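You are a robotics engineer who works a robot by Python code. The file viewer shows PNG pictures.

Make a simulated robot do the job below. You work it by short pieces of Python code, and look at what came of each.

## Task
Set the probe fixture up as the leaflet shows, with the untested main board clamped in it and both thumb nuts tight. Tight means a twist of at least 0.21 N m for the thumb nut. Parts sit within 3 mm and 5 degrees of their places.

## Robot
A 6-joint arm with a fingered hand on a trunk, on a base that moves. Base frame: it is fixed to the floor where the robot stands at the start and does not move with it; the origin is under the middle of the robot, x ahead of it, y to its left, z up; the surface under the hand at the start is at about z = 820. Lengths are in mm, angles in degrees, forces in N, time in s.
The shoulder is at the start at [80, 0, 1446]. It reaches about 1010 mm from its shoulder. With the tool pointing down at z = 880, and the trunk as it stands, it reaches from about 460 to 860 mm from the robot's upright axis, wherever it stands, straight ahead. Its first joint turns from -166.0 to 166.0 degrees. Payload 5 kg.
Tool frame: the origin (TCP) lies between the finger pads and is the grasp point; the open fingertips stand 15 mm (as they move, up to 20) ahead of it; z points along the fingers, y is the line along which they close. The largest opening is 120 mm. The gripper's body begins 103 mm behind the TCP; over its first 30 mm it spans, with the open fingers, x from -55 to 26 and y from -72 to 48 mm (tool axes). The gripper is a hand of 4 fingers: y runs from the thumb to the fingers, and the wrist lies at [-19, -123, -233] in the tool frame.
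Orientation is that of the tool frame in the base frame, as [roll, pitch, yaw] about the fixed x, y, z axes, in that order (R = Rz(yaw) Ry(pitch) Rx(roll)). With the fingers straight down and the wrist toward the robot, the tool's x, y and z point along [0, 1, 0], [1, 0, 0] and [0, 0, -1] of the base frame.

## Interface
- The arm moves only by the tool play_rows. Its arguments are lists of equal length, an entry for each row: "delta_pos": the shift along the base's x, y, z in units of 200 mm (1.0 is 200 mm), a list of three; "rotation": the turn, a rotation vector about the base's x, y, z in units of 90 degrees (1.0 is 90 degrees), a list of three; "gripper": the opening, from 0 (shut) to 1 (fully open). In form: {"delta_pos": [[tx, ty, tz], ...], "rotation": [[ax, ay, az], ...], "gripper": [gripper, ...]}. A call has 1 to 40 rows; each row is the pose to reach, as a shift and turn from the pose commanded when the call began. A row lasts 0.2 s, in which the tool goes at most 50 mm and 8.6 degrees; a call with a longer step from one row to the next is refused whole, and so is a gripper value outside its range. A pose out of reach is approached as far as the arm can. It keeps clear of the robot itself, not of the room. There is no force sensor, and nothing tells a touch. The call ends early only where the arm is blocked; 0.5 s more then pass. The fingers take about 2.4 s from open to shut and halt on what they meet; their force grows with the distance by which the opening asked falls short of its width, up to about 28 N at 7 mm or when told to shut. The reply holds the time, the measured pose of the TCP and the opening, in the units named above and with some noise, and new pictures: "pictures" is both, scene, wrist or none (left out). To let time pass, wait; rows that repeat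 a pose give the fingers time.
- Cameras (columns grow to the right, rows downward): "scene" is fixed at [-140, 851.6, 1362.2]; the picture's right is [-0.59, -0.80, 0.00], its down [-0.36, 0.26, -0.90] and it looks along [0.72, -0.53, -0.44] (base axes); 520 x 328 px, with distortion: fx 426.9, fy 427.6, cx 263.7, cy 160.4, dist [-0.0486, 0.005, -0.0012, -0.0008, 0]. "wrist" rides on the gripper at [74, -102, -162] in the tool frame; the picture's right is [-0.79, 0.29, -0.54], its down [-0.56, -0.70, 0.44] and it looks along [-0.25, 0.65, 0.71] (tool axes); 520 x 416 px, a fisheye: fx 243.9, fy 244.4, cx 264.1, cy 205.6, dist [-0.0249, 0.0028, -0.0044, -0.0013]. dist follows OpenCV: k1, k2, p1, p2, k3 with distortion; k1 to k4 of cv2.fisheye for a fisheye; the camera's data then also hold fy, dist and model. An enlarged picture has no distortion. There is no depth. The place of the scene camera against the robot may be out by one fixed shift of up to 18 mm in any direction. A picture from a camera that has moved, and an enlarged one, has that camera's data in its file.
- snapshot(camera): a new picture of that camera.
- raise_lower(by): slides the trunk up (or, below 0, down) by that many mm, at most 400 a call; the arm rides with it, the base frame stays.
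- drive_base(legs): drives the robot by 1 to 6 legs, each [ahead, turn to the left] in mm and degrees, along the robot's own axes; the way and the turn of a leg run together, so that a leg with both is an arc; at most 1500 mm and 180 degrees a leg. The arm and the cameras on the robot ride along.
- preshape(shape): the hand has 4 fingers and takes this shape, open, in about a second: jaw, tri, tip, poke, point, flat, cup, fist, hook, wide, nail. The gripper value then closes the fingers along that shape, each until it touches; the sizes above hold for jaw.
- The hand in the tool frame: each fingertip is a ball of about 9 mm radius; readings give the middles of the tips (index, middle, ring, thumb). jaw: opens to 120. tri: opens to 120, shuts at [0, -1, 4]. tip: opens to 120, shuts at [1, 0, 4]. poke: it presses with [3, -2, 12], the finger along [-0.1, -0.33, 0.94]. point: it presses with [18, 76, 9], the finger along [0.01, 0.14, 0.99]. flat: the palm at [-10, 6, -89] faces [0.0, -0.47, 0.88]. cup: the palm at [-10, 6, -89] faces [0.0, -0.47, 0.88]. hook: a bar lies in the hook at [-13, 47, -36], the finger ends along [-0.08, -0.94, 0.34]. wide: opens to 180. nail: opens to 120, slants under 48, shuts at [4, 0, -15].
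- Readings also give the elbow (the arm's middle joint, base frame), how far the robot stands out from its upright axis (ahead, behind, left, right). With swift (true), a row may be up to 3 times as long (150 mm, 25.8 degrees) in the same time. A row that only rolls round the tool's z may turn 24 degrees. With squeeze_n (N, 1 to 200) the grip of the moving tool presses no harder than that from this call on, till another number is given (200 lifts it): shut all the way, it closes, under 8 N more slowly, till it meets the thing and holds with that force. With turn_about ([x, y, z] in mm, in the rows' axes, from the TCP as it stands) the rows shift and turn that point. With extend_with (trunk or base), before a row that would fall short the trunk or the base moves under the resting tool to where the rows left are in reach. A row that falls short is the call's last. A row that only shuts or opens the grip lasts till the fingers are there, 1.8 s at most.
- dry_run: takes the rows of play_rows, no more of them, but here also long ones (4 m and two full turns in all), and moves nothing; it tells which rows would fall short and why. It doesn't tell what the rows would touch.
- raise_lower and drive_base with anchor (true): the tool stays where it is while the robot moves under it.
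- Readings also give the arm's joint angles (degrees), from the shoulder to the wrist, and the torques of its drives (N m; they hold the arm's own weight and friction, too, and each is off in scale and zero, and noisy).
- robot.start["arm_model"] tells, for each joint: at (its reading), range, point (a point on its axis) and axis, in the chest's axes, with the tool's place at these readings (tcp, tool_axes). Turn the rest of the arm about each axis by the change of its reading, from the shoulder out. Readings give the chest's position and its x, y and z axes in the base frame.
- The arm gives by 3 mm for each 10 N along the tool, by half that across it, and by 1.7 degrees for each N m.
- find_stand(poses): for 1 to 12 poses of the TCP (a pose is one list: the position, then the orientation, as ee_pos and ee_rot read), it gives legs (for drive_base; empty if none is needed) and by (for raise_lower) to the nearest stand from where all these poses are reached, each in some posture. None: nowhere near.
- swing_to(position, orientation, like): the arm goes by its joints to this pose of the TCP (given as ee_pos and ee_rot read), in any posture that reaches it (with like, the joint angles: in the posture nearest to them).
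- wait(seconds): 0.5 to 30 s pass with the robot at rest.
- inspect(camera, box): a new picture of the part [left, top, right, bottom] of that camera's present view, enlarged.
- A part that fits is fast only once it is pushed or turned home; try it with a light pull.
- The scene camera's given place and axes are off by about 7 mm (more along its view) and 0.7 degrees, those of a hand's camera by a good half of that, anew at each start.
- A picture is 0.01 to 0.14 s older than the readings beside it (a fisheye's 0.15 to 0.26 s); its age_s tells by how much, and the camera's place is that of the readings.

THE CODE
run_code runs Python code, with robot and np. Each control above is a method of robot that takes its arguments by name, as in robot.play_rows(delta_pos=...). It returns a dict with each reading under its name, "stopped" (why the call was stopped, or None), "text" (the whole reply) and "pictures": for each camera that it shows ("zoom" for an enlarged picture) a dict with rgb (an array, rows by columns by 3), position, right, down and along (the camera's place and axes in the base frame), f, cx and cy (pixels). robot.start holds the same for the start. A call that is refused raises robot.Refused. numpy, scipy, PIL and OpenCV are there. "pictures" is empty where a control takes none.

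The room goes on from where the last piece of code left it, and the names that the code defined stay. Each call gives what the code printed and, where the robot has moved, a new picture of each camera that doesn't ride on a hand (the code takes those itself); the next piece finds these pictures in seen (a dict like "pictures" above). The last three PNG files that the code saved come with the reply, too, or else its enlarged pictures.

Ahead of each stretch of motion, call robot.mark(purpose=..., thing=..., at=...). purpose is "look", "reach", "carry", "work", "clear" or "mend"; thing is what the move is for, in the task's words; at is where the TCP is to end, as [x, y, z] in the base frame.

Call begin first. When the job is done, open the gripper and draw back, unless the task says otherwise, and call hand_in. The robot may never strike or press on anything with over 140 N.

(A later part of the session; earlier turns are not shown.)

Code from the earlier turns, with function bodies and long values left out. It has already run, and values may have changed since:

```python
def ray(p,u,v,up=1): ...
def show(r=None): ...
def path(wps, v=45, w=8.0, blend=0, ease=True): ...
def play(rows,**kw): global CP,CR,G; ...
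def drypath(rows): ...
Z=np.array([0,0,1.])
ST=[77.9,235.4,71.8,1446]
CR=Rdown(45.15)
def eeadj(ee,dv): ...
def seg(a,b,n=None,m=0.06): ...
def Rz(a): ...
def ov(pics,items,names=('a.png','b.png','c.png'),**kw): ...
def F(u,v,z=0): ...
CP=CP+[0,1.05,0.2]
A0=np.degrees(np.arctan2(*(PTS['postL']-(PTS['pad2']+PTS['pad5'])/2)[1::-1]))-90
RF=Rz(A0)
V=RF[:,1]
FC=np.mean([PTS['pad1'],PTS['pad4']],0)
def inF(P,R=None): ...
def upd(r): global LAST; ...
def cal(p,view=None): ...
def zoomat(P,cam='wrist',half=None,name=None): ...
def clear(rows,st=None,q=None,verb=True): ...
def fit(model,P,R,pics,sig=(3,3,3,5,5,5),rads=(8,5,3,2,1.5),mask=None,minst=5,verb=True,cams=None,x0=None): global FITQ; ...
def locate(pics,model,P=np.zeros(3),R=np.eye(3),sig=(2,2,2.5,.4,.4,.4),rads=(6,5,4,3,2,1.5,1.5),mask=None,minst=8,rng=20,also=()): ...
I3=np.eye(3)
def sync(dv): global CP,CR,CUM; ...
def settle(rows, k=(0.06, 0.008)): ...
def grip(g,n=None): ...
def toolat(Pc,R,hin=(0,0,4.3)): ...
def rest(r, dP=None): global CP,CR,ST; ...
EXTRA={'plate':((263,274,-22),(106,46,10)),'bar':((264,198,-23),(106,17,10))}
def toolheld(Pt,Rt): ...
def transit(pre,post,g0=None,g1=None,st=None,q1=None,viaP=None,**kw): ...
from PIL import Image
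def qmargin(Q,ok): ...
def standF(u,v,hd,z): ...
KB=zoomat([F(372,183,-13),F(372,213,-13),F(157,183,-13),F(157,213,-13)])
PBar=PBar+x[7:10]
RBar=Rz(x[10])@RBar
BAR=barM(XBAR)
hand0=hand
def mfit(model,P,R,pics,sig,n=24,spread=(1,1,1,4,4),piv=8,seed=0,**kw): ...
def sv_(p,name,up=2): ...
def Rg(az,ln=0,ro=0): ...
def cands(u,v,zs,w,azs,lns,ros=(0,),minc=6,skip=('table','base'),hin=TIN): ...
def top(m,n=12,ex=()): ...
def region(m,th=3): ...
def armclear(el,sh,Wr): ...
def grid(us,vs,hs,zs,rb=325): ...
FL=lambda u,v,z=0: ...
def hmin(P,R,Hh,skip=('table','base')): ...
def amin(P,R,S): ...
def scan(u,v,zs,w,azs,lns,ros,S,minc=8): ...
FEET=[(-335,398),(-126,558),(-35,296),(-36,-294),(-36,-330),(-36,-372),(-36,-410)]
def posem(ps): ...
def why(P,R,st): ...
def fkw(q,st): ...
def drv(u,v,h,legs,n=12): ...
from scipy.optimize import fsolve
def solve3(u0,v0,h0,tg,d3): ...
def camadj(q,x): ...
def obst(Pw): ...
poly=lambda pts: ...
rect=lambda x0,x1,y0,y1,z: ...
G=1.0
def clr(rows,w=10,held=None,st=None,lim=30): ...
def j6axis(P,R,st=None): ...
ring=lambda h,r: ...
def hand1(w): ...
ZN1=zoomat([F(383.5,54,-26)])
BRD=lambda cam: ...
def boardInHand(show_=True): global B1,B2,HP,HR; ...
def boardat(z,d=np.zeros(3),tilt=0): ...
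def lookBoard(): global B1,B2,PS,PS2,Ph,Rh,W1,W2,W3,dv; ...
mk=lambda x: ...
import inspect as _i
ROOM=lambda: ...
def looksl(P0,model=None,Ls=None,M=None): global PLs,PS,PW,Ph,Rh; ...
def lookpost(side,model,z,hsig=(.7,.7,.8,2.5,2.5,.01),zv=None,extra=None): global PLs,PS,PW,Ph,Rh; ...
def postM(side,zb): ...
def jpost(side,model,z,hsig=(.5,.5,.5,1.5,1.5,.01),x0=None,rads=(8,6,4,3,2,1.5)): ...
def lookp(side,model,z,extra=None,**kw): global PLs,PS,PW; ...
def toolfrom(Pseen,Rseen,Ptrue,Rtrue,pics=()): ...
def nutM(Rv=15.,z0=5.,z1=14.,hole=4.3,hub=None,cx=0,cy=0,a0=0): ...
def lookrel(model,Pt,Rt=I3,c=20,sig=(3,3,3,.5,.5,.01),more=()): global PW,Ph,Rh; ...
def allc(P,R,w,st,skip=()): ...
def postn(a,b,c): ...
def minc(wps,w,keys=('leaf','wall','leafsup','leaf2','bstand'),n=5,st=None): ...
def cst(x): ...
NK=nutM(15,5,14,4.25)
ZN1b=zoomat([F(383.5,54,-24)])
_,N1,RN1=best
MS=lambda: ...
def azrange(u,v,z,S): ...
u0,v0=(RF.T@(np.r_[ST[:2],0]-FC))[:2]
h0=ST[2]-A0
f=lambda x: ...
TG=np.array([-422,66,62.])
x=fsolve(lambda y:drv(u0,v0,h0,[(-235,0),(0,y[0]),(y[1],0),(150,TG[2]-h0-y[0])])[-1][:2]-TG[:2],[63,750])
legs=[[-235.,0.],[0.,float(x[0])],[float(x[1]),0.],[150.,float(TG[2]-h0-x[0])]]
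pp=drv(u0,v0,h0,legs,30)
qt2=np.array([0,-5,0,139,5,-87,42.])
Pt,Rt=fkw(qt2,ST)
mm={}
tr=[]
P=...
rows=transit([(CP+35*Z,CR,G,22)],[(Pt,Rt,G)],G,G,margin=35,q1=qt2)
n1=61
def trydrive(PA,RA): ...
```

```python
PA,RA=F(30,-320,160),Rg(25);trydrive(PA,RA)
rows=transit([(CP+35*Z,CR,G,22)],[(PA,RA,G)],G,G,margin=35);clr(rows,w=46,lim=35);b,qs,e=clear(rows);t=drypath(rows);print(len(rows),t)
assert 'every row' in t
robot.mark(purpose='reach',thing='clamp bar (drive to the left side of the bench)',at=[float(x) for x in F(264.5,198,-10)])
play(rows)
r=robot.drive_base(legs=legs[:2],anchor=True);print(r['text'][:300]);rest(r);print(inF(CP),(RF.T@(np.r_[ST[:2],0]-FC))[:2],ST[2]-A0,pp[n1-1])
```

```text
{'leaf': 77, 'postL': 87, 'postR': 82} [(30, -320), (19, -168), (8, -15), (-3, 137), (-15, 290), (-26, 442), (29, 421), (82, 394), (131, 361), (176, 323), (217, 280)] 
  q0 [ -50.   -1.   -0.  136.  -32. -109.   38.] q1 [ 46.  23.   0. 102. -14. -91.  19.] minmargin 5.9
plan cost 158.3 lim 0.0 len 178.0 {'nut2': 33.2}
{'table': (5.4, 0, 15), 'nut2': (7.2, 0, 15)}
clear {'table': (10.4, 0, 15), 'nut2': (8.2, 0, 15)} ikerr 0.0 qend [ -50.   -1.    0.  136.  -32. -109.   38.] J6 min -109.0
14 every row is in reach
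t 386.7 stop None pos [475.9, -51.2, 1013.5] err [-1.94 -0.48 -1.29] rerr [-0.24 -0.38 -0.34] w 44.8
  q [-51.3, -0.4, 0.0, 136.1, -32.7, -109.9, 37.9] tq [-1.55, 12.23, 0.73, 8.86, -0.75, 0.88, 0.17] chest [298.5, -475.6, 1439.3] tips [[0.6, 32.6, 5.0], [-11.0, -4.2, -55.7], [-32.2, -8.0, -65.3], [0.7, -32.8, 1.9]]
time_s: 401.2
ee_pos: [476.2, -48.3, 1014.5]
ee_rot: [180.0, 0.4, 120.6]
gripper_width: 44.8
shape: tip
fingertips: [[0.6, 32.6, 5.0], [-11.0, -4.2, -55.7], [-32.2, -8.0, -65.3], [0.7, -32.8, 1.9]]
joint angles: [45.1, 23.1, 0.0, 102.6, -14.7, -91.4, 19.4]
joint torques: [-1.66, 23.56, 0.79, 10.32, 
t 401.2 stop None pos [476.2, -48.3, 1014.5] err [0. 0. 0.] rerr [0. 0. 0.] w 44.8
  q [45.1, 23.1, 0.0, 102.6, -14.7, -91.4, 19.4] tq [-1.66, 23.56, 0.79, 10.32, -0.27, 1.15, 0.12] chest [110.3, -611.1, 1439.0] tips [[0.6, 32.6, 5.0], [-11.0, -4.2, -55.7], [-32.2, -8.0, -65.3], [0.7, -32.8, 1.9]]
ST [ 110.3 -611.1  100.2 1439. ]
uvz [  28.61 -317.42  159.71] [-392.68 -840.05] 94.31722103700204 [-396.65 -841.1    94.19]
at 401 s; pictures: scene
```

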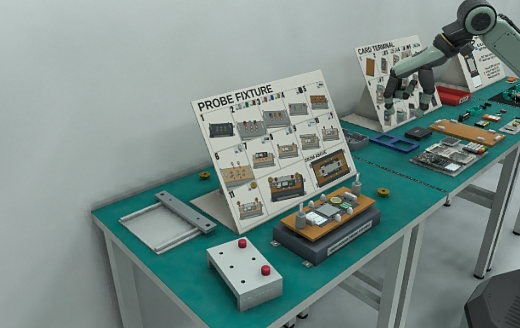

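```python
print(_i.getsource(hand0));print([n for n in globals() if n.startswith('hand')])
u1,v1=(RF.T@(np.r_[ST[:2],0]-FC))[:2];h1=ST[2]-A0
x=fsolve(lambda y:drv(u1,v1,h1,[(y[0],0),(y[1],TG[2]-h1)])[-1][:2]-TG[:2],[764,150]);legs2=[[float(x[0]),0.],[float(x[1]),float(TG[2]-h1)]];p2=drv(u1,v1,h1,legs2,20)
print(legs2,[int(np.hypot(p2[:,0]-a,p2[:,1]-b).min()) for a,b in FEET])
r=robot.preshape(shape='tri');upd(r);G=1.0;show()
r=robot.drive_base(legs=legs2);print(r['stopped']);rest(r);print(inF(CP),(RF.T@(np.r_[ST[:2],0]-FC))[:2],ST[2]-A0)
s=robot.snapshot(camera='wrist');Image.fromarray(np.asarray(s['pictures']['wrist']['rgb']).astype(np.uint8)).resize((1040,832)).save('c.png')
```

```text
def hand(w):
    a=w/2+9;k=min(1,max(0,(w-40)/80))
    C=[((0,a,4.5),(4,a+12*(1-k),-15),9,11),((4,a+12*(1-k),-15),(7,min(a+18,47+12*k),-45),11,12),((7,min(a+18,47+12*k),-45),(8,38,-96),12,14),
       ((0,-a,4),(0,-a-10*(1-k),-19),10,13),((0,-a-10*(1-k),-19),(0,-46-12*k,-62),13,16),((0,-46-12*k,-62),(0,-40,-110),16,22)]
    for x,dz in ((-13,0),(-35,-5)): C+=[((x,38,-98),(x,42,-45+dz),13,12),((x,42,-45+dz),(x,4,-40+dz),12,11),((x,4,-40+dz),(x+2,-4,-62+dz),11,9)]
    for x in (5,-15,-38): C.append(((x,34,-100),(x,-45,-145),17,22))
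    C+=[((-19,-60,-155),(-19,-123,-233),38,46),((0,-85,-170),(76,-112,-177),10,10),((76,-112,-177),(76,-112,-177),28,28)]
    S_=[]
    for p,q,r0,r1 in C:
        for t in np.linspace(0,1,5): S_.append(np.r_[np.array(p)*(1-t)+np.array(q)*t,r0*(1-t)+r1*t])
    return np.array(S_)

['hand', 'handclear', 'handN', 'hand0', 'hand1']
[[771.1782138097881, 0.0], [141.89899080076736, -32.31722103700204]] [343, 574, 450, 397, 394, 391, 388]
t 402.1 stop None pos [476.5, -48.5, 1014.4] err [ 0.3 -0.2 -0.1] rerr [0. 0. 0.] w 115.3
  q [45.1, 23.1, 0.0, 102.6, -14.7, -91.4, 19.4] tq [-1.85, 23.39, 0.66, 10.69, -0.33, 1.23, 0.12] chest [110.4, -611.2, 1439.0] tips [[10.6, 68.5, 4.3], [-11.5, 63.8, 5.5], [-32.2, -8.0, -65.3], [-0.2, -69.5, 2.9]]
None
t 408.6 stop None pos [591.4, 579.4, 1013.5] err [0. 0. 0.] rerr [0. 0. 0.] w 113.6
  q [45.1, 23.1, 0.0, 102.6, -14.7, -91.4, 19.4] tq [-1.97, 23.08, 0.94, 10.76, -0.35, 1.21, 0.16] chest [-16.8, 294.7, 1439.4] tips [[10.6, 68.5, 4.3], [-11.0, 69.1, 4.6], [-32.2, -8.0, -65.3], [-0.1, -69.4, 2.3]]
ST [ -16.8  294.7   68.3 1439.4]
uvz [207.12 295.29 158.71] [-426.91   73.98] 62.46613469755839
at 410 s; pictures: scene, c.png
```

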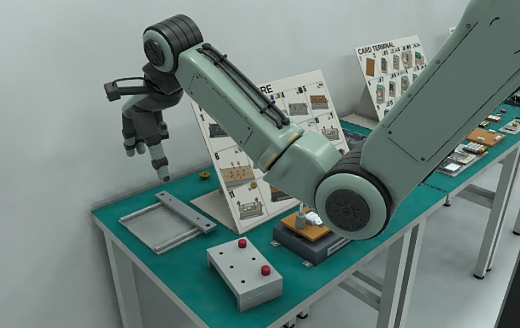

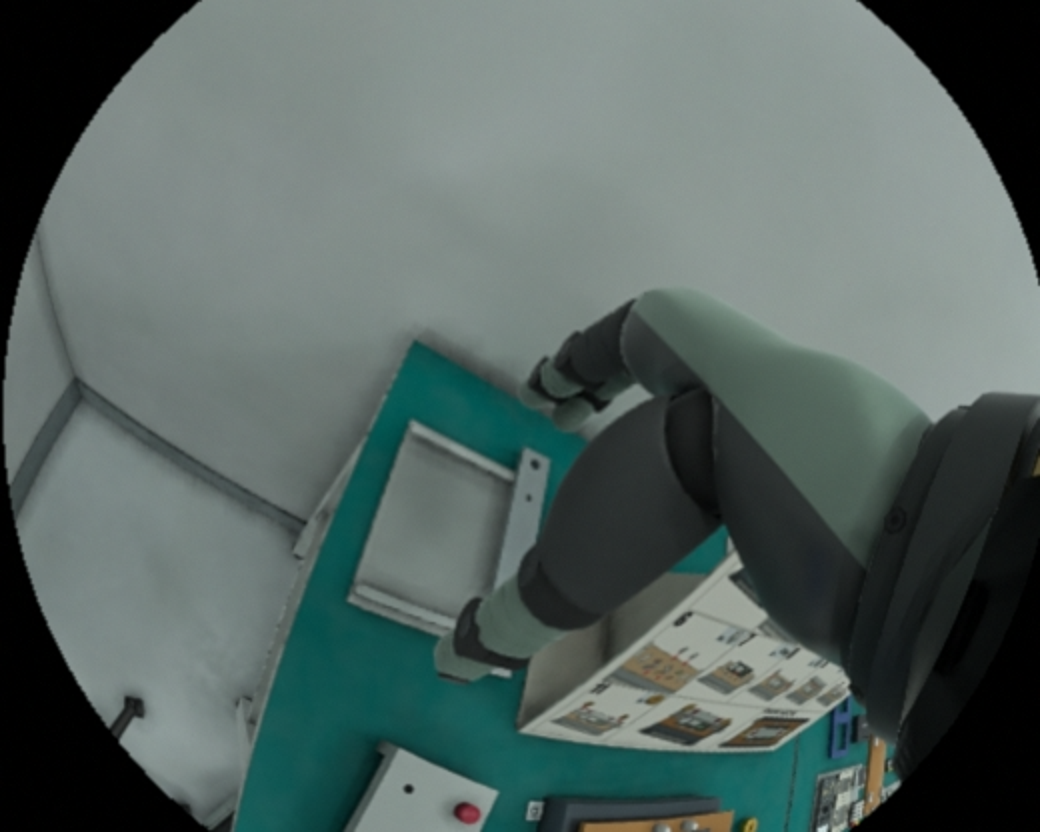

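```python
def handT(w):
    H=hand1(w);I_=H[:15].copy();H=H.copy();H[:5,0]+=np.linspace(10,6,5);H[5:10,0]+=np.linspace(6,2,5);I_[:,0]=-12;return np.vstack([H[:30],I_,H[45:]])
hand=handT
SB=zoomat([PBar+RBar@[a,b,0] for a in(-105,105) for b in(-15,15)],'scene')
Pb,Rb=fit(BAR,PBar,RBar,[SB],sig=(2,2,.3,.1,.1,1),minst=3);print(inF(Pb,Rb));ov([SB],[(BAR,Pb,Rb)])
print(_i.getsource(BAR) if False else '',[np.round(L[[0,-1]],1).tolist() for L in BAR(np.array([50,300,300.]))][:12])
Rbp=Rg(-88.8);TT=np.array([0,-1,4.3]);Pbp=toolat(PBar-3.2*Z,Rbp,TT);gb=54/120
svb=EXTRA.pop('bar')
for dz in (0,30,80): c,q=allc(Pbp+dz*Z,Rbp,54,ST[:3]+[1390]);print(dz,{k:round(v,1) for k,v in c.items() if v<40},q.round())
EXTRA['bar']=svb
rows=transit([],[(Pbp+95*Z,Rbp,gb)],G,gb,margin=25);clr(rows,w=54,lim=35);print(len(rows),drypath(rows))
```

```text
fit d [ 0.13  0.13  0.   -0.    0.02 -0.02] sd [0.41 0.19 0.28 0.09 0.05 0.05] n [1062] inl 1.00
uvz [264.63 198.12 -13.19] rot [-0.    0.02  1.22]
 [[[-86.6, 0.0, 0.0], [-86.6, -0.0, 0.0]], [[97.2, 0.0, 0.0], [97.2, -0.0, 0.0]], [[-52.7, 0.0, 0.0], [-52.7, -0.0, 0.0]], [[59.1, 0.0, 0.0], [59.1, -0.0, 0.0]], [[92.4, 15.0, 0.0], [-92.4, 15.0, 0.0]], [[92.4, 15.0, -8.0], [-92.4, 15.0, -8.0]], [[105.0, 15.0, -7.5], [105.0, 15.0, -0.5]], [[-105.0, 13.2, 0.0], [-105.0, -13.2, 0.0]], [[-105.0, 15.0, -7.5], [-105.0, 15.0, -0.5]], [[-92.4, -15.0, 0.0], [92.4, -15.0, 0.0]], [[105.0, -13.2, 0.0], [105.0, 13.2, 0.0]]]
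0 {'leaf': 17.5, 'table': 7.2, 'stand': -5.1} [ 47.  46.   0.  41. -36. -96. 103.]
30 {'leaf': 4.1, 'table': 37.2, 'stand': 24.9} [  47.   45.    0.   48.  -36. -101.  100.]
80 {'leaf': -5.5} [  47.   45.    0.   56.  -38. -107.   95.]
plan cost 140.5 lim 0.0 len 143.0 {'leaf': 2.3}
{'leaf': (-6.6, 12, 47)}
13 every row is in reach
at 415 s; pictures: scene, a.png
```

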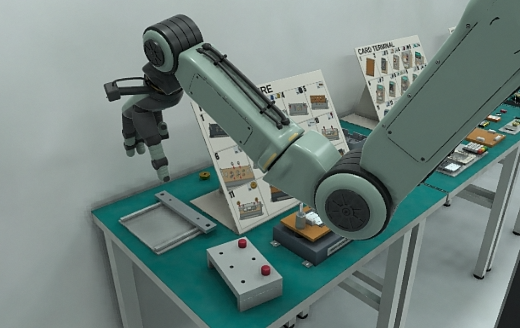

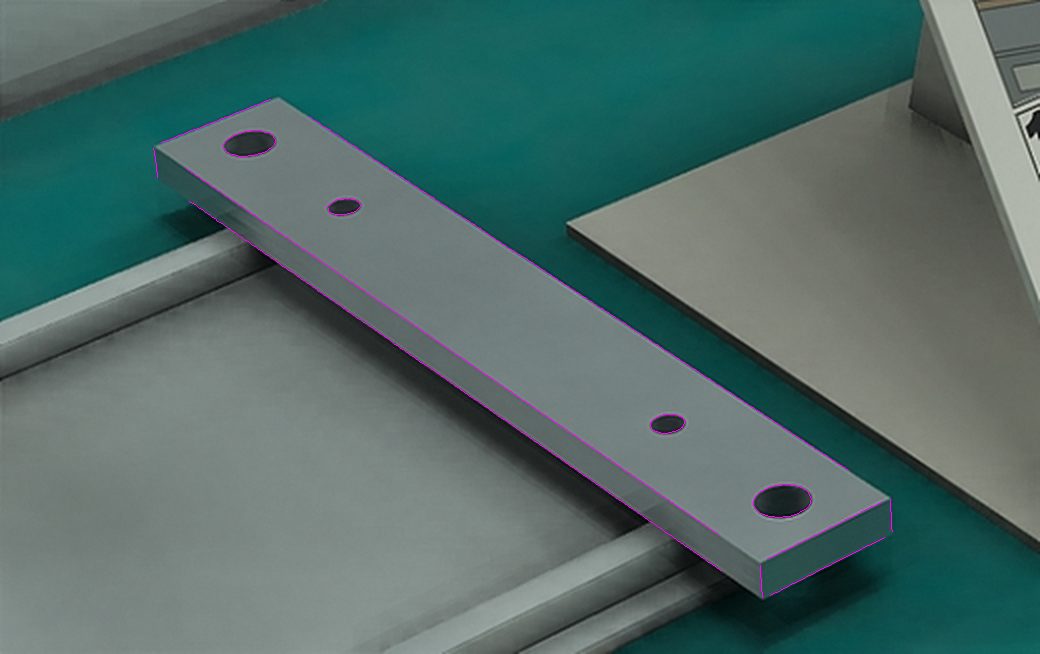

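```python
PBar,RBar=Pb,Rb;Rbp=Rg(-88.8);Pbp=toolat(PBar-3.0*Z,Rbp,TT);gb=60/120;DZ=50
Pv=Pbp+RF@[8,34,50]
for off in ([8,34,100],[8,34,75],[8,34,50],[4,14,28],[2,7,16],[0,2,8],[0,0,0]):
    z=ST[3]-DZ+max(0,off[2]-50);c,q=allc(Pbp+RF@off,Rbp,60,ST[:3]+[z]);print(off,{k:round(v,1) for k,v in c.items() if v<30},q.round())
rows=transit([],[(Pv+DZ*Z,Rbp,gb)],G,gb,margin=25);clr(rows,w=54,lim=35);print(len(rows),drypath(rows))
```

```text
[8, 34, 100] {'leaf': 27.8} [  44.   49.    0.   43.  -36. -102.  102.]
[8, 34, 75] {'leaf': 28.9} [  44.   49.    0.   43.  -36. -102.  102.]
[8, 34, 50] {} [  44.   49.    0.   43.  -36. -102.  102.]
[4, 14, 28] {'leaf': 17.0, 'stand': 23.1, 'bar': 17.1} [  46.   47.    0.   44.  -36. -100.  102.]
[2, 7, 16] {'leaf': 15.3, 'table': 23.4, 'stand': 11.1, 'bar': 11.1} [ 46.  46.   0.  43. -36. -98. 102.]
[0, 2, 8] {'leaf': 14.7, 'table': 15.4, 'stand': 3.1, 'bar': 12.2} [ 47.  46.   0.  43. -36. -97. 103.]
[0, 0, 0] {'leaf': 17.6, 'table': 7.4, 'stand': -4.9, 'bar': 11.1} [ 47.  46.   0.  41. -36. -96. 103.]
plan cost 132.9 lim 0.0 len 116.0 {}
{'leaf': (27.8, 11, 47)}
12 every row is in reach
at 417 s; pictures: scene
```

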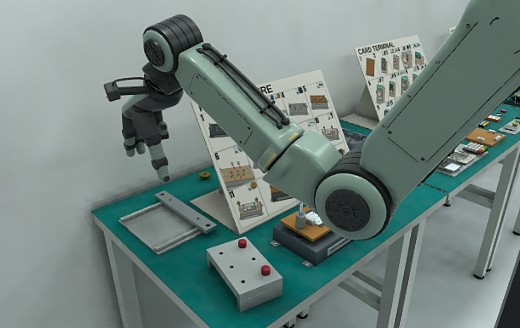

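```python
robot.mark(purpose='reach',thing='clamp bar',at=[float(x) for x in Pbp])
play(rows)
r=robot.raise_lower(by=-DZ);rest(r,dP=np.array([0,0,-DZ*1.]))
play(settle(path([(Pbp+RF@[4,15,26],Rbp,gb,14)])))
def lookbar(P,R,sig=(4,4,4,.6,.6,.8)):
    global KB
    KB=[zoomat([P+R@[a,b,0] for a in aa for b in(-15,15)]) for aa in ((-105,-20),(20,105))]
    dv=locate(KB,BAR,P,R,sig=sig,rng=35,minst=4,rads=(12,10,8,6,4,3,2,1.5));ov(KB,[(BAR,P,R)]);return dv
s=robot.snapshot(camera='wrist');Image.fromarray(np.asarray(s['pictures']['wrist']['rgb']).astype(np.uint8)).resize((1040,832)).save('c.png')
dv=lookbar(PBar,RBar)
```

```text
t 420.2 stop None pos [661.5, 521.9, 943.3] err [-1.63 -0.33  0.39] rerr [-0.12  0.19 -0.04] w 59.9
  q [44.5, 48.5, 0.0, 44.3, -36.2, -102.4, 101.7] tq [-1.88, 32.41, 0.86, 9.94, -1.14, -0.43, 0.17] chest [-15.2, 295.5, 1440.0] tips [[11.0, 39.6, 4.5], [-11.2, 38.9, 4.7], [-32.2, -8.0, -65.3], [0.1, -40.7, 4.1]]
t 421.3 stop None pos [662.0, 521.6, 894.9] err [-1.13 -0.63  1.99] rerr [-0.02  0.2  -0.04] w 59.9
  q [44.5, 48.6, 0.0, 44.1, -36.1, -102.3, 101.8] tq [-1.52, 30.88, 0.76, 9.61, -1.22, -0.27, 0.18] chest [-15.9, 294.8, 1390.1] tips [[11.0, 39.6, 4.5], [-11.2, 38.9, 4.7], [-32.2, -8.0, -65.3], [0.1, -40.7, 4.1]]
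ST [ -15.9  294.8   68.3 1390.1]
t 422.8 stop None pos [660.0, 502.7, 868.8] err [-1.08 -0.23 -0.11] rerr [-0.02  0.2  -0.04] w 59.9
  q [45.9, 46.5, 0.0, 44.3, -36.1, -99.9, 101.8] tq [-1.85, 31.29, 0.63, 9.64, -1.3, -0.36, 0.18] chest [-15.6, 294.9, 1390.1] tips [[11.0, 39.6, 4.5], [-11.2, 38.9, 4.7], [-32.2, -8.0, -65.3], [0.1, -40.7, 4.1]]
tool true-cmd [-0.77  0.31  1.27  0.13  0.38  0.09] sd [0.17 0.12 0.26 0.26 0.14 0.11] n [81, 487] inl 0.98
at 423 s; pictures: scene, c.png, a.png, b.png
```

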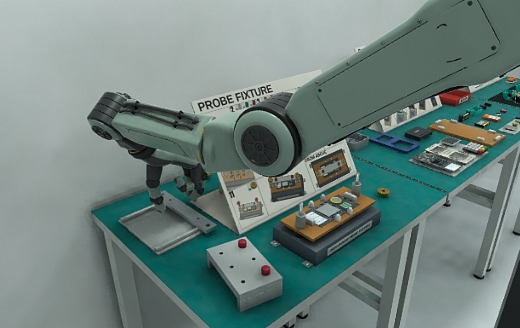

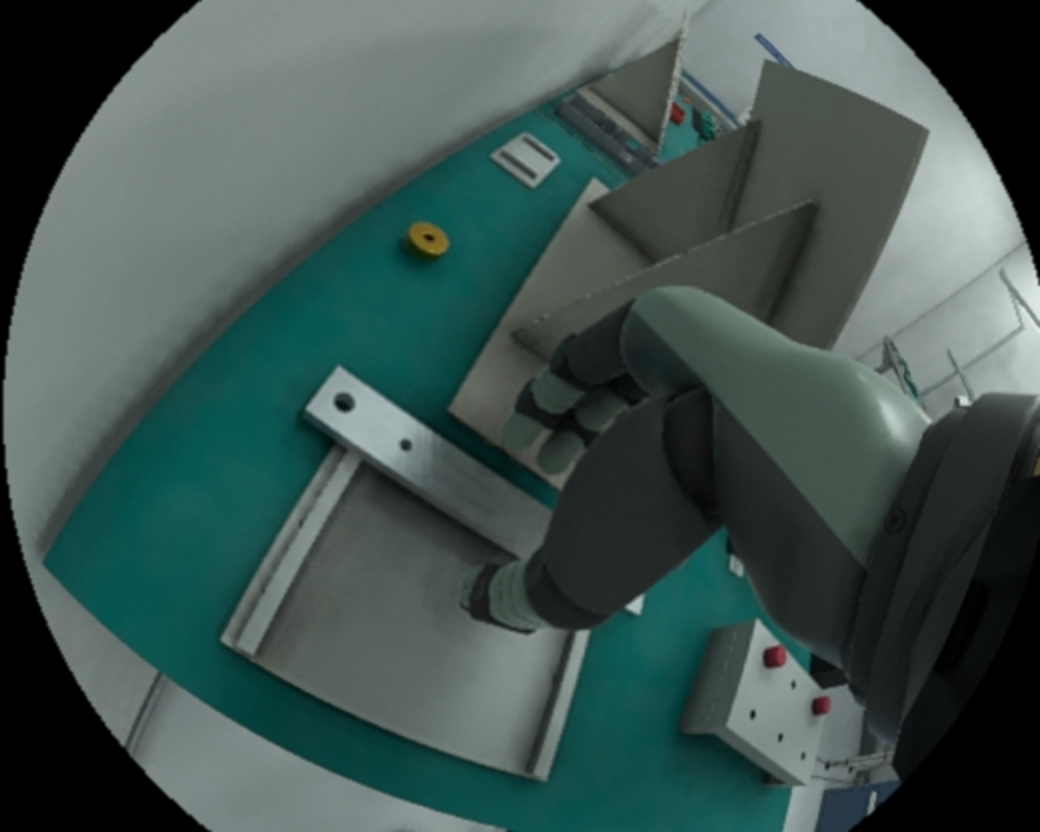

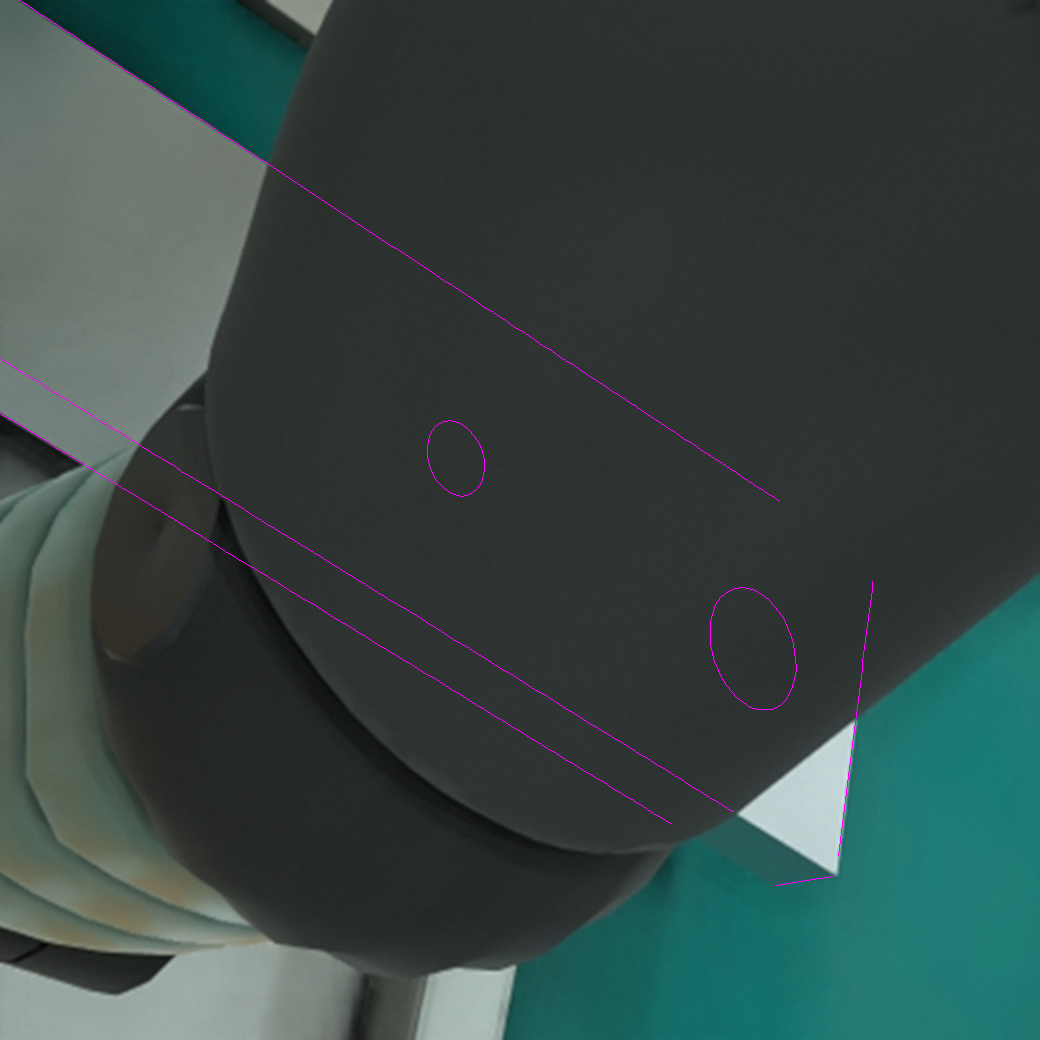

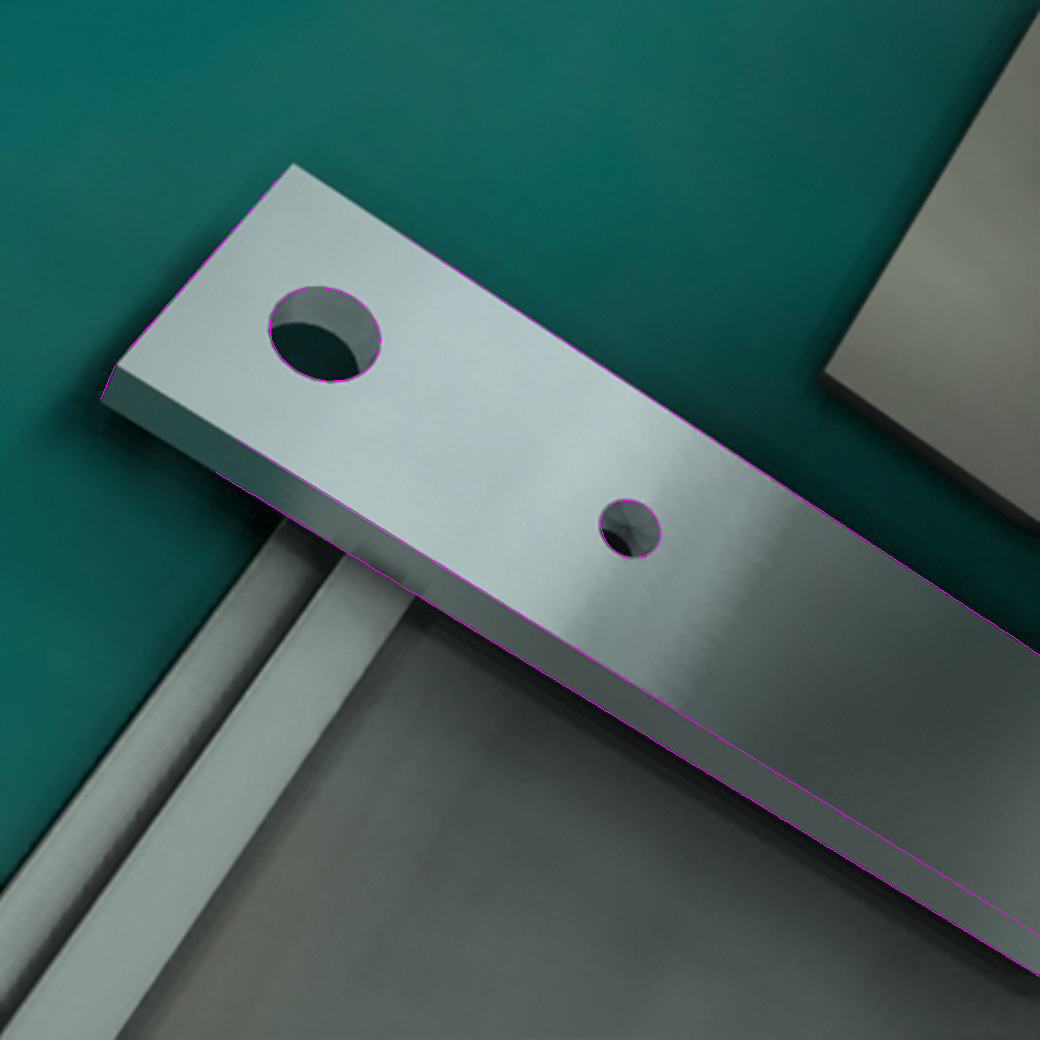

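```python
ZN1c=zoomat([N1+9*Z]);ZN1c['dv']=dv
P1,R1=mfit(NK,N1,RN1,[ZN1c,ZN1b,ZN1],(3,3,.5,.01,.01,4),spread=(1,1,.3,0,0));print(inF(P1,R1));P2,R2=mfit(NK,N1,RN1,[ZN1c],(3,3,1,.01,.01,4),spread=(1,1,.3,0,0));print(inF(P2,R2))
ZW=zoomat([F(446,0,-33),F(446,160,-33),F(400,100,-33)]);ZW['dv']=dv
wl_=lambda cam:[seg(F(436,-40,-33.3),F(436,200,-33.3)),seg(F(446,-40,-33.3),F(446,200,-33.3))]
ov([ZW],[(wl_,np.zeros(3),I3),(NK,P1,R1)])
ZSU=zoomat([F(300,57,-31),F(245,57,210),F(266,150,231)]);ZSU['dv']=dv
sup=lambda cam:[seg(F(300,57,-31),F(300-0.2256*200,57,169)),seg(F(117,150,-31),F(266.4,150,231.5)),seg(F(266.4,150,231.5),F(266.4,-266,231.5))]
ov([ZSU],[(sup,np.zeros(3),I3)],names=['b.png'])
```

```text
3515.14 [113.08 161.2   48.32] [ -0.    0.  -57.3]
3513.45 [113.   161.21  48.32] [ -0.    0.  -57.3]
3511.2 [113.06 161.2   48.32] [ -0.    0.  -57.3]
3507.13 [113.06 161.2   48.32] [ -0.    0.  -57.3]
uvz [385.08  53.32 -34.2 ] rot [ 0.   -0.    2.84]
1199.27 [112.84 160.58  47.87] [ -0.   -0.  -57.3]
1198.75 [112.84 160.65  47.92] [ -0.   -0.  -57.3]
1198.64 [112.83 160.58  47.87] [ -0.   -0.  -57.3]
1198.61 [112.87 160.82  48.06] [ -0.   -0.  -57.3]
uvz [384.82  53.94 -33.75] rot [-0.   -0.    3.62]
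at 423 s; pictures: a.png, b.png
```

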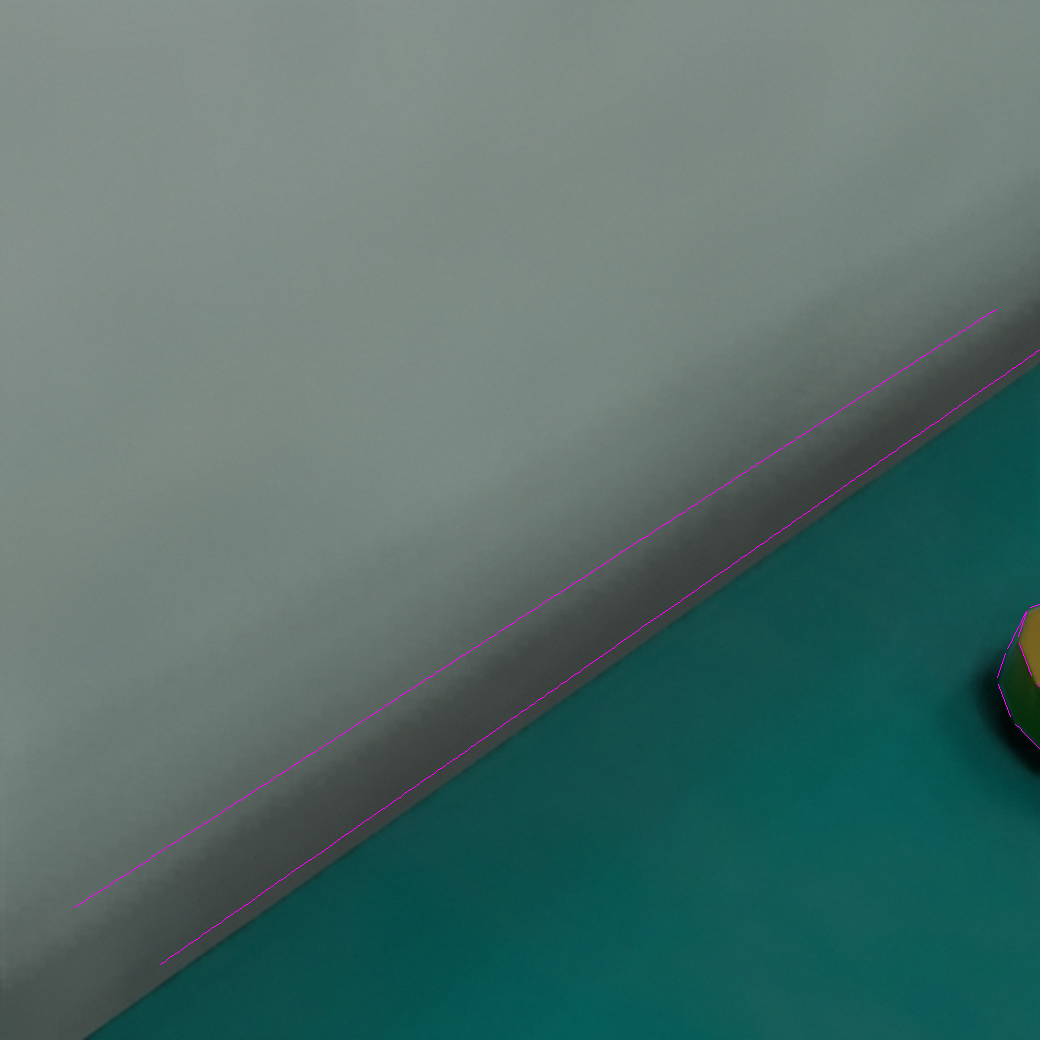

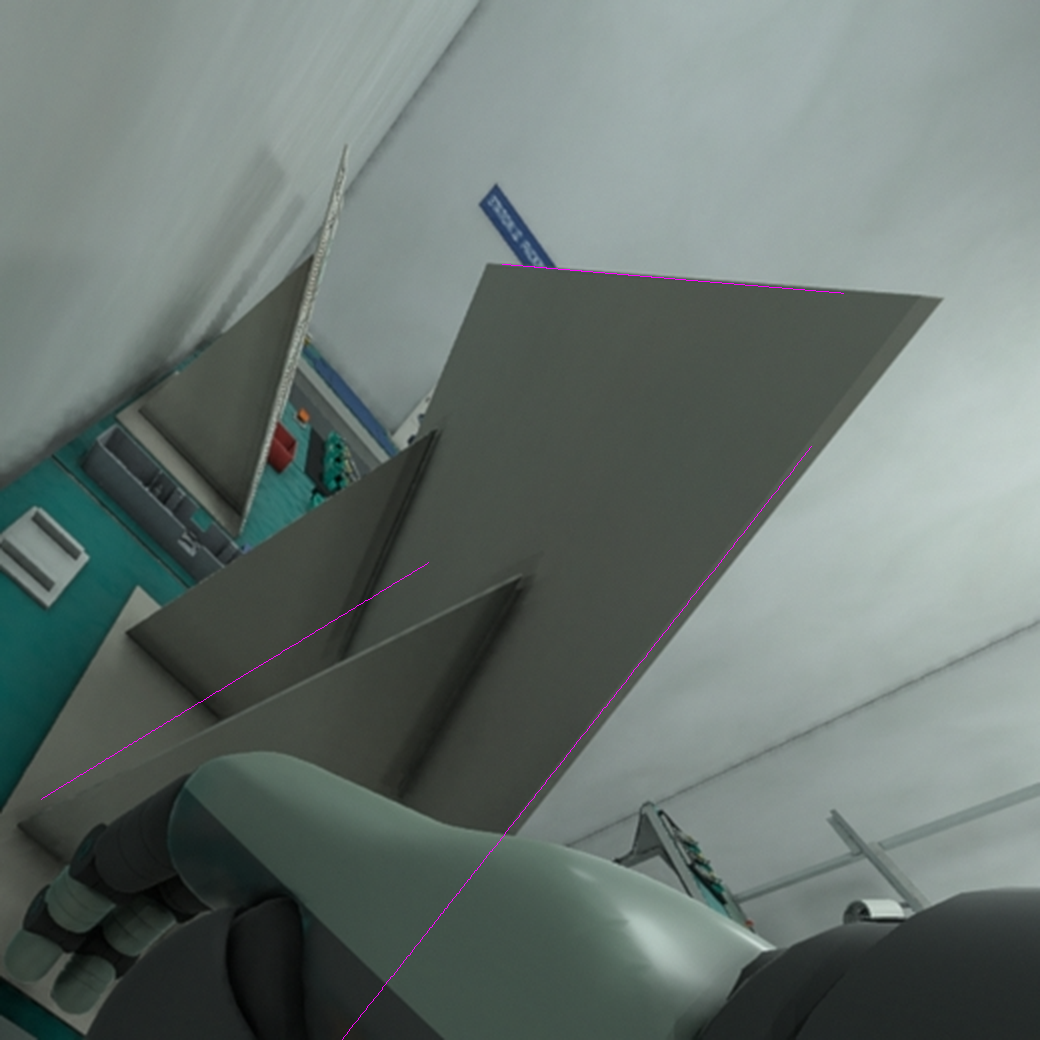

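```python
N1,RN1=F(385.0,53.7,-33.7),R1
q_=cal(ZSU);o,d=ray(q_,20/2-.25,825/2-.25);Sb=o+d*((FC[2]-31-o[2])/d[2]);o,d=ray(q_,522/2-.25,577/2-.25);vS=(RF.T@(Sb-FC))[1];Stp=o+d*((vS-(o-FC)@V)/(d@V));print(inF(Sb),inF(Stp))
sync(dv);TT=np.array([0,-0.6,4.3]);Pbp=toolat(PBar-3.3*Z,Rbp,TT)
rows=settle(path([(Pbp+RF@[1,4,14],Rbp,52/120,12),(Pbp+RF@[0,0,5],Rbp,48/120,8),(Pbp,Rbp,46/120,5)],blend=0.3));play(rows)
dv=lookbar(PBar,RBar,sig=(2,2,2,.4,.4,.5));Pe,Re=eeadj((CP,CR),dv);print('bar mid-height centre in tool',Re.T@(PBar-4*Z-Pe))
```

```text
uvz [298.1   68.97 -31.  ] uvz [238.3   68.97 172.75]
t 424.4 stop None pos [658.7, 488.8, 841.1] err [ 0.12  0.81 -1.51] rerr [ 0.05 -0.4  -0.04] w 46.0
  q [47.0, 45.1, 0.0, 42.0, -36.1, -95.9, 103.4] tq [-1.69, 29.9, 0.72, 9.95, -1.29, -0.41, 0.14] chest [-15.5, 295.0, 1390.1] tips [[11.1, 32.4, 5.2], [-11.6, 32.3, 3.8], [-32.2, -8.0, -65.3], [0.0, -32.5, 2.7]]
tool true-cmd [ 0.57  1.18 -0.59  0.09 -0.1  -0.03] sd [0.08 0.09 0.16 0.19 0.11 0.07] n [173, 488] inl 0.98
bar mid-height centre in tool [-0.72  0.51  4.41]
at 424 s; pictures: scene, a.png, b.png
```

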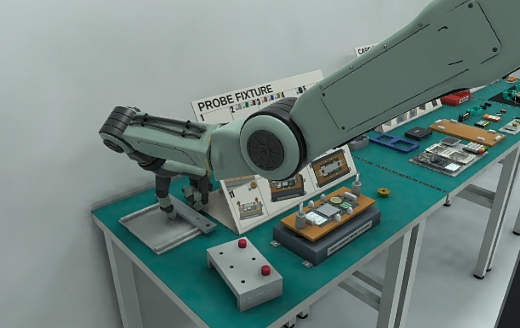

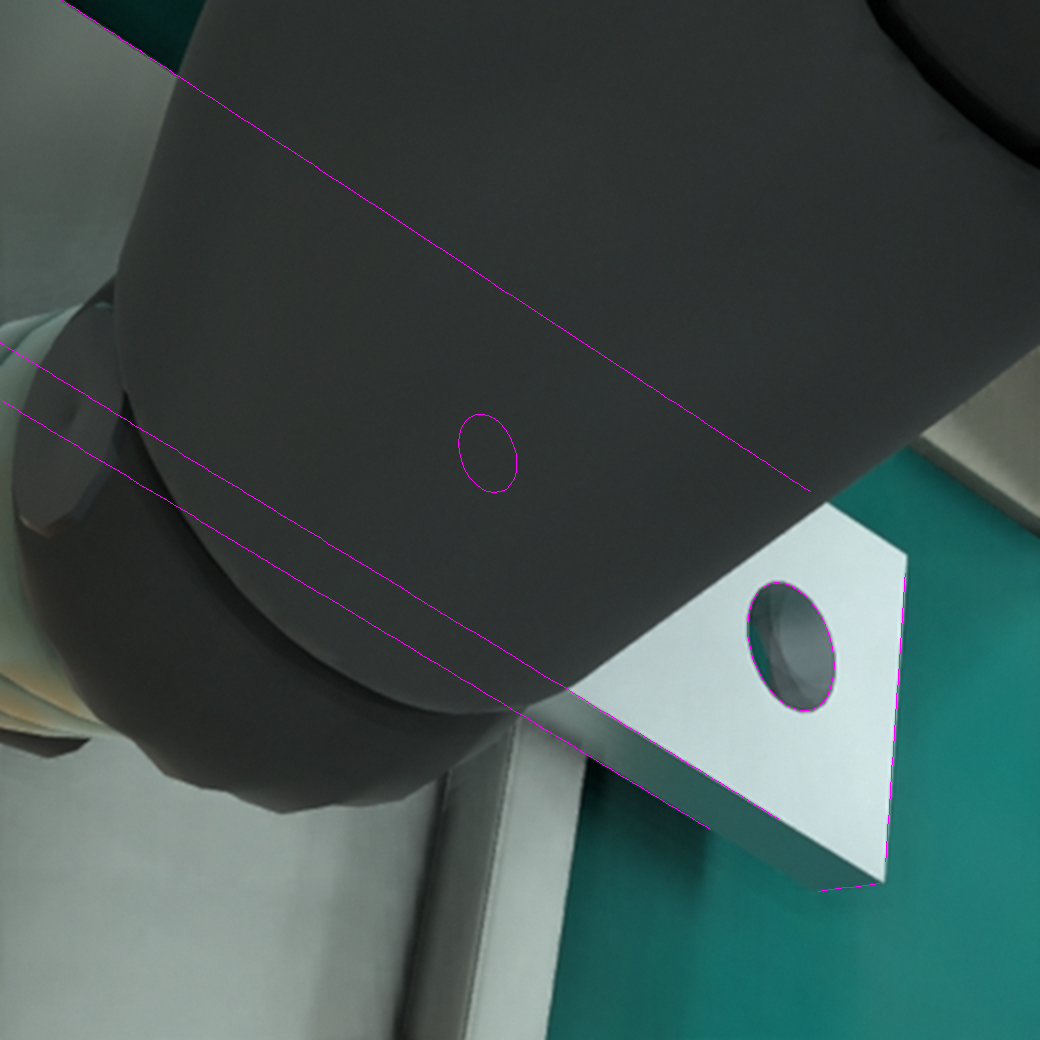

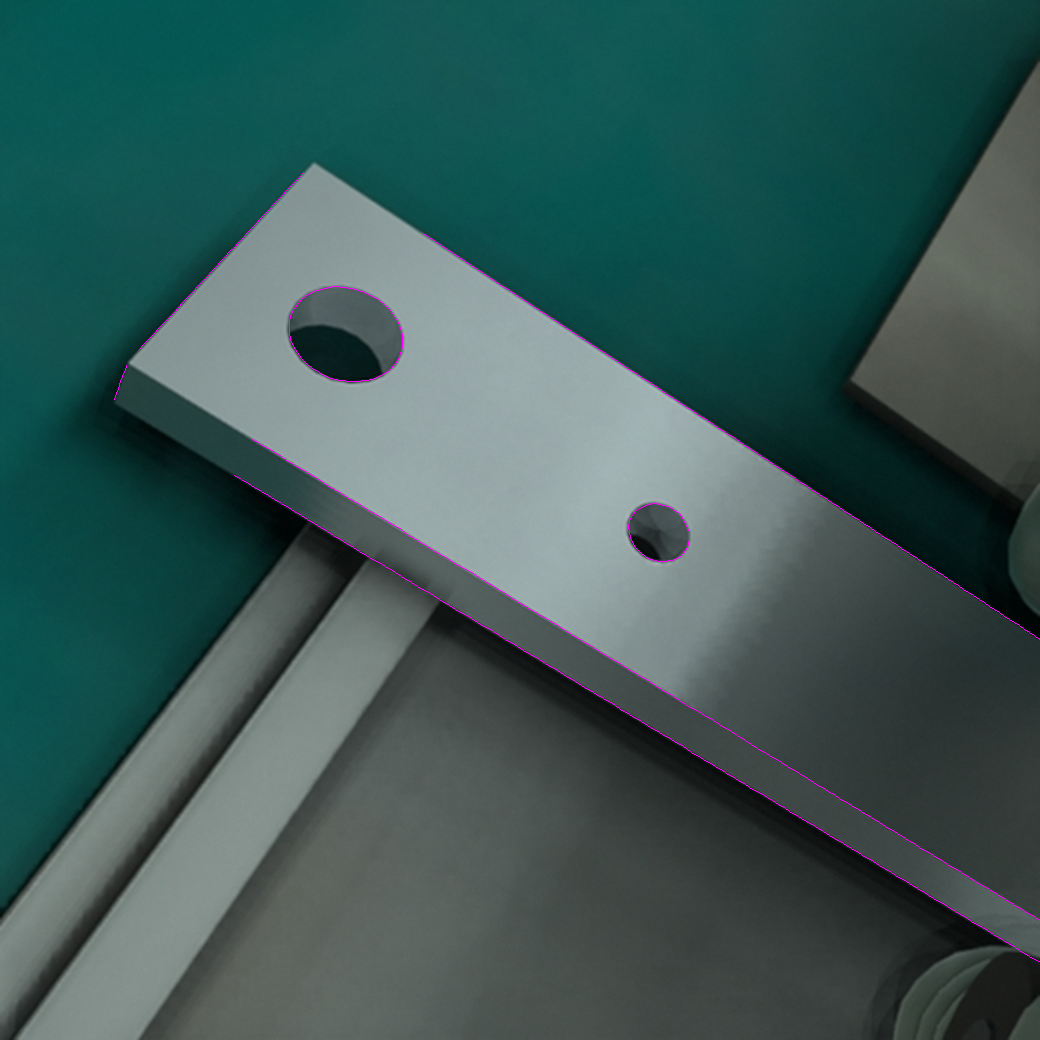

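```python
sync(dv);grip(0,20)
KB=[zoomat([PBar+RBar@[a,b,0] for a in aa for b in(-15,15)]) for aa in ((-105,-20),(20,105))];SB=zoomat([PBar+RBar@[a,b,0] for a in(-105,105) for b in(-15,15)],'scene')
Ph,Rh=fit(BAR,PBar,RBar,KB+[SB],sig=(2,2,1,3,1,2),minst=3,rads=(12,8,6,4,3,2,1.5));print(inF(Ph,Rh));ov([KB[1],SB],[(BAR,Ph,Rh)])
```

```text
t 425.9 stop None pos [658.6, 488.9, 841.1] err [-0.55 -0.28 -0.92] rerr [-0.15 -0.31 -0.02] w 26.5
  q [47.0, 45.1, 0.0, 42.1, -36.1, -95.9, 103.4] tq [-1.81, 30.48, 0.76, 9.5, -1.4, -0.4, 0.19] chest [-15.5, 295.0, 1390.1] tips [[10.8, 20.7, 5.0], [-11.1, 20.9, 4.1], [-32.4, -8.0, -68.8], [0.5, -23.6, 2.8]]
fit d [-0.28  0.77  0.09  0.02  0.03  0.09] sd [0.05 0.06 0.1  0.15 0.06 0.04] n [212, 474, 730] inl 0.99
uvz [264.42 198.91 -13.1 ] rot [0.02 0.04 1.31]
at 426 s; pictures: scene, a.png, b.png
```

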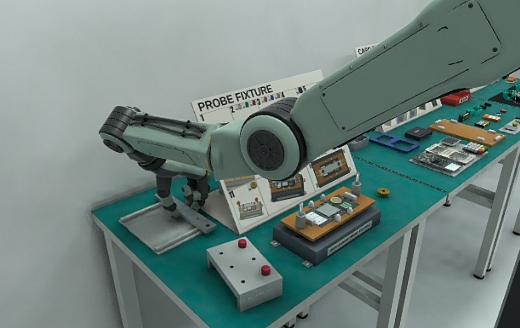

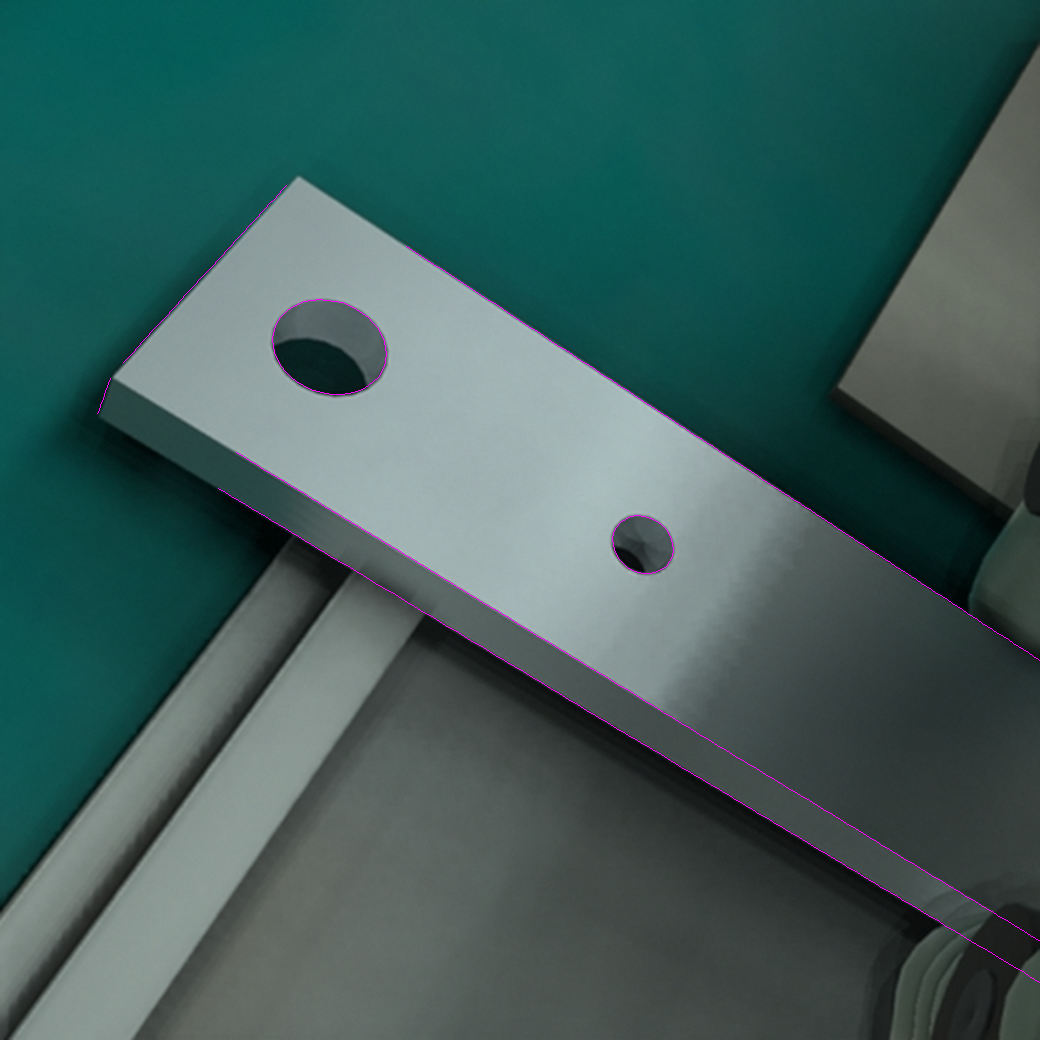

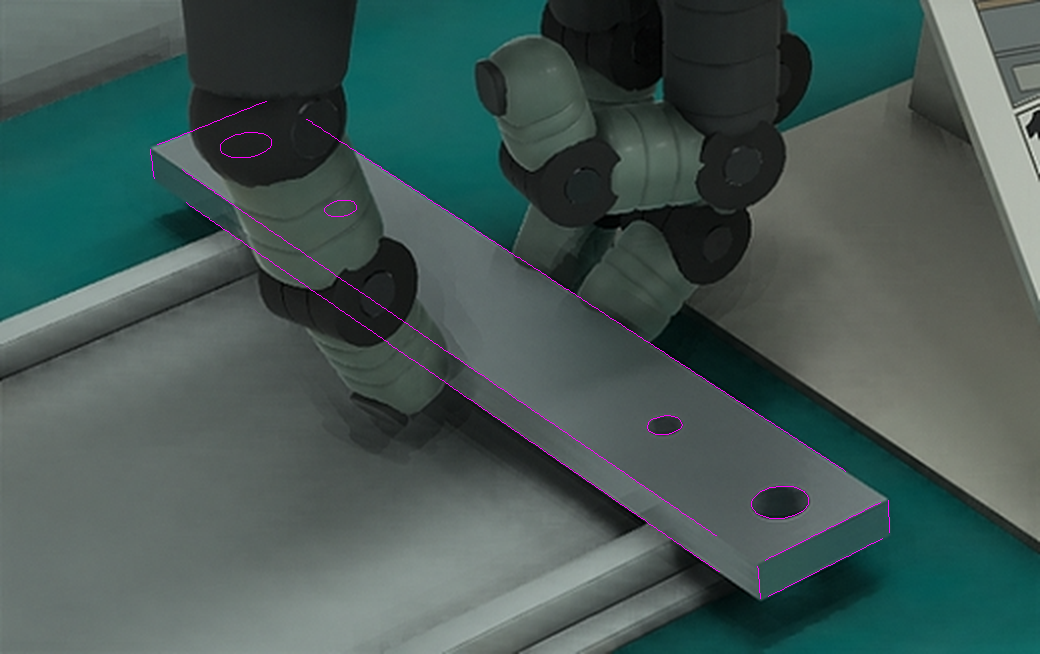

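```python
HP=CR.T@(Ph-CP);HR=CR.T@Rh;EXTRA.pop('bar')
RBT=RF@Rz(89.92);CB=lambda z,du=0,dv_=0:F(0.075+du,0.075+dv_,z)
Hb=np.array([np.r_[HP+HR@[a,b,-4],6] for a in np.linspace(-100,100,11) for b in(-10,10)])
def barat(z,du=0,dv_=0,R=None): P,R_=toolheld(CB(z,du,dv_),RBT if R is None else R);return (P,R_,0)
pre=[(CP+RF@[0,1,7],CR,0,8),(CP+RF@[3,12,26],CR,0,20),(CP+RF@[3,34,55],CR,0,35)]
post=[barat(118),barat(92)+(14,)]
rows=transit(pre,post,0,0,viaP=[(F(170,250,110),Rg(-65)),(F(40,120,140),Rg(-25))],margin=30,held=Hb,keepup=1,w=30)
rows=settle(rows);clr(rows,w=30,held=Hb,lim=32);b,qs,e=clear(rows);print(len(rows),drypath(rows))
print([tuple((RF.T@(r_[0]-FC)).round().astype(int).tolist()) for r_ in rows[::2]]);print('tilt',[int(np.degrees(np.arccos(min(1,(r_[1]@HR)[2,2])))) for r_ in rows[::2]])
```

```text
plan cost 324.5 lim 0.0 len 401.0 {'leaf': 29.7, 'postL': 28.1, 'postR': 28.8}
{'leaf': (16.1, 1, 70), 'table': (8.6, 0, 15), 'stand': (-3.7, 0, 15), 'H:postL': (5.6, 18, 21), 'H:postR': (5.6, 18, 0), 'H:table': (12.2, 0, 20), 'H:stand': (-0.1, 0, 18)}
clear {'leaf': (16.1, 1, 70), 'table': (10.6, 0, 15), 'stand': (-1.7, 0, 15)} ikerr 0.0001 qend [ 94.  -1.   0. 133.  19. -99. -23.] J6 min -110.0
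19 every row is in reach
[(265, 199, -9), (268, 221, 27), (224, 241, 65), (160, 220, 89), (112, 177, 107), (76, 122, 118), (39, 57, 120), (1, 2, 113), (0, 1, 93), (0, 1, 92)]
tilt [0, 0, 0, 0, 0, 0, 0, 0, 0, 0]
at 426 s; pictures: scene
```

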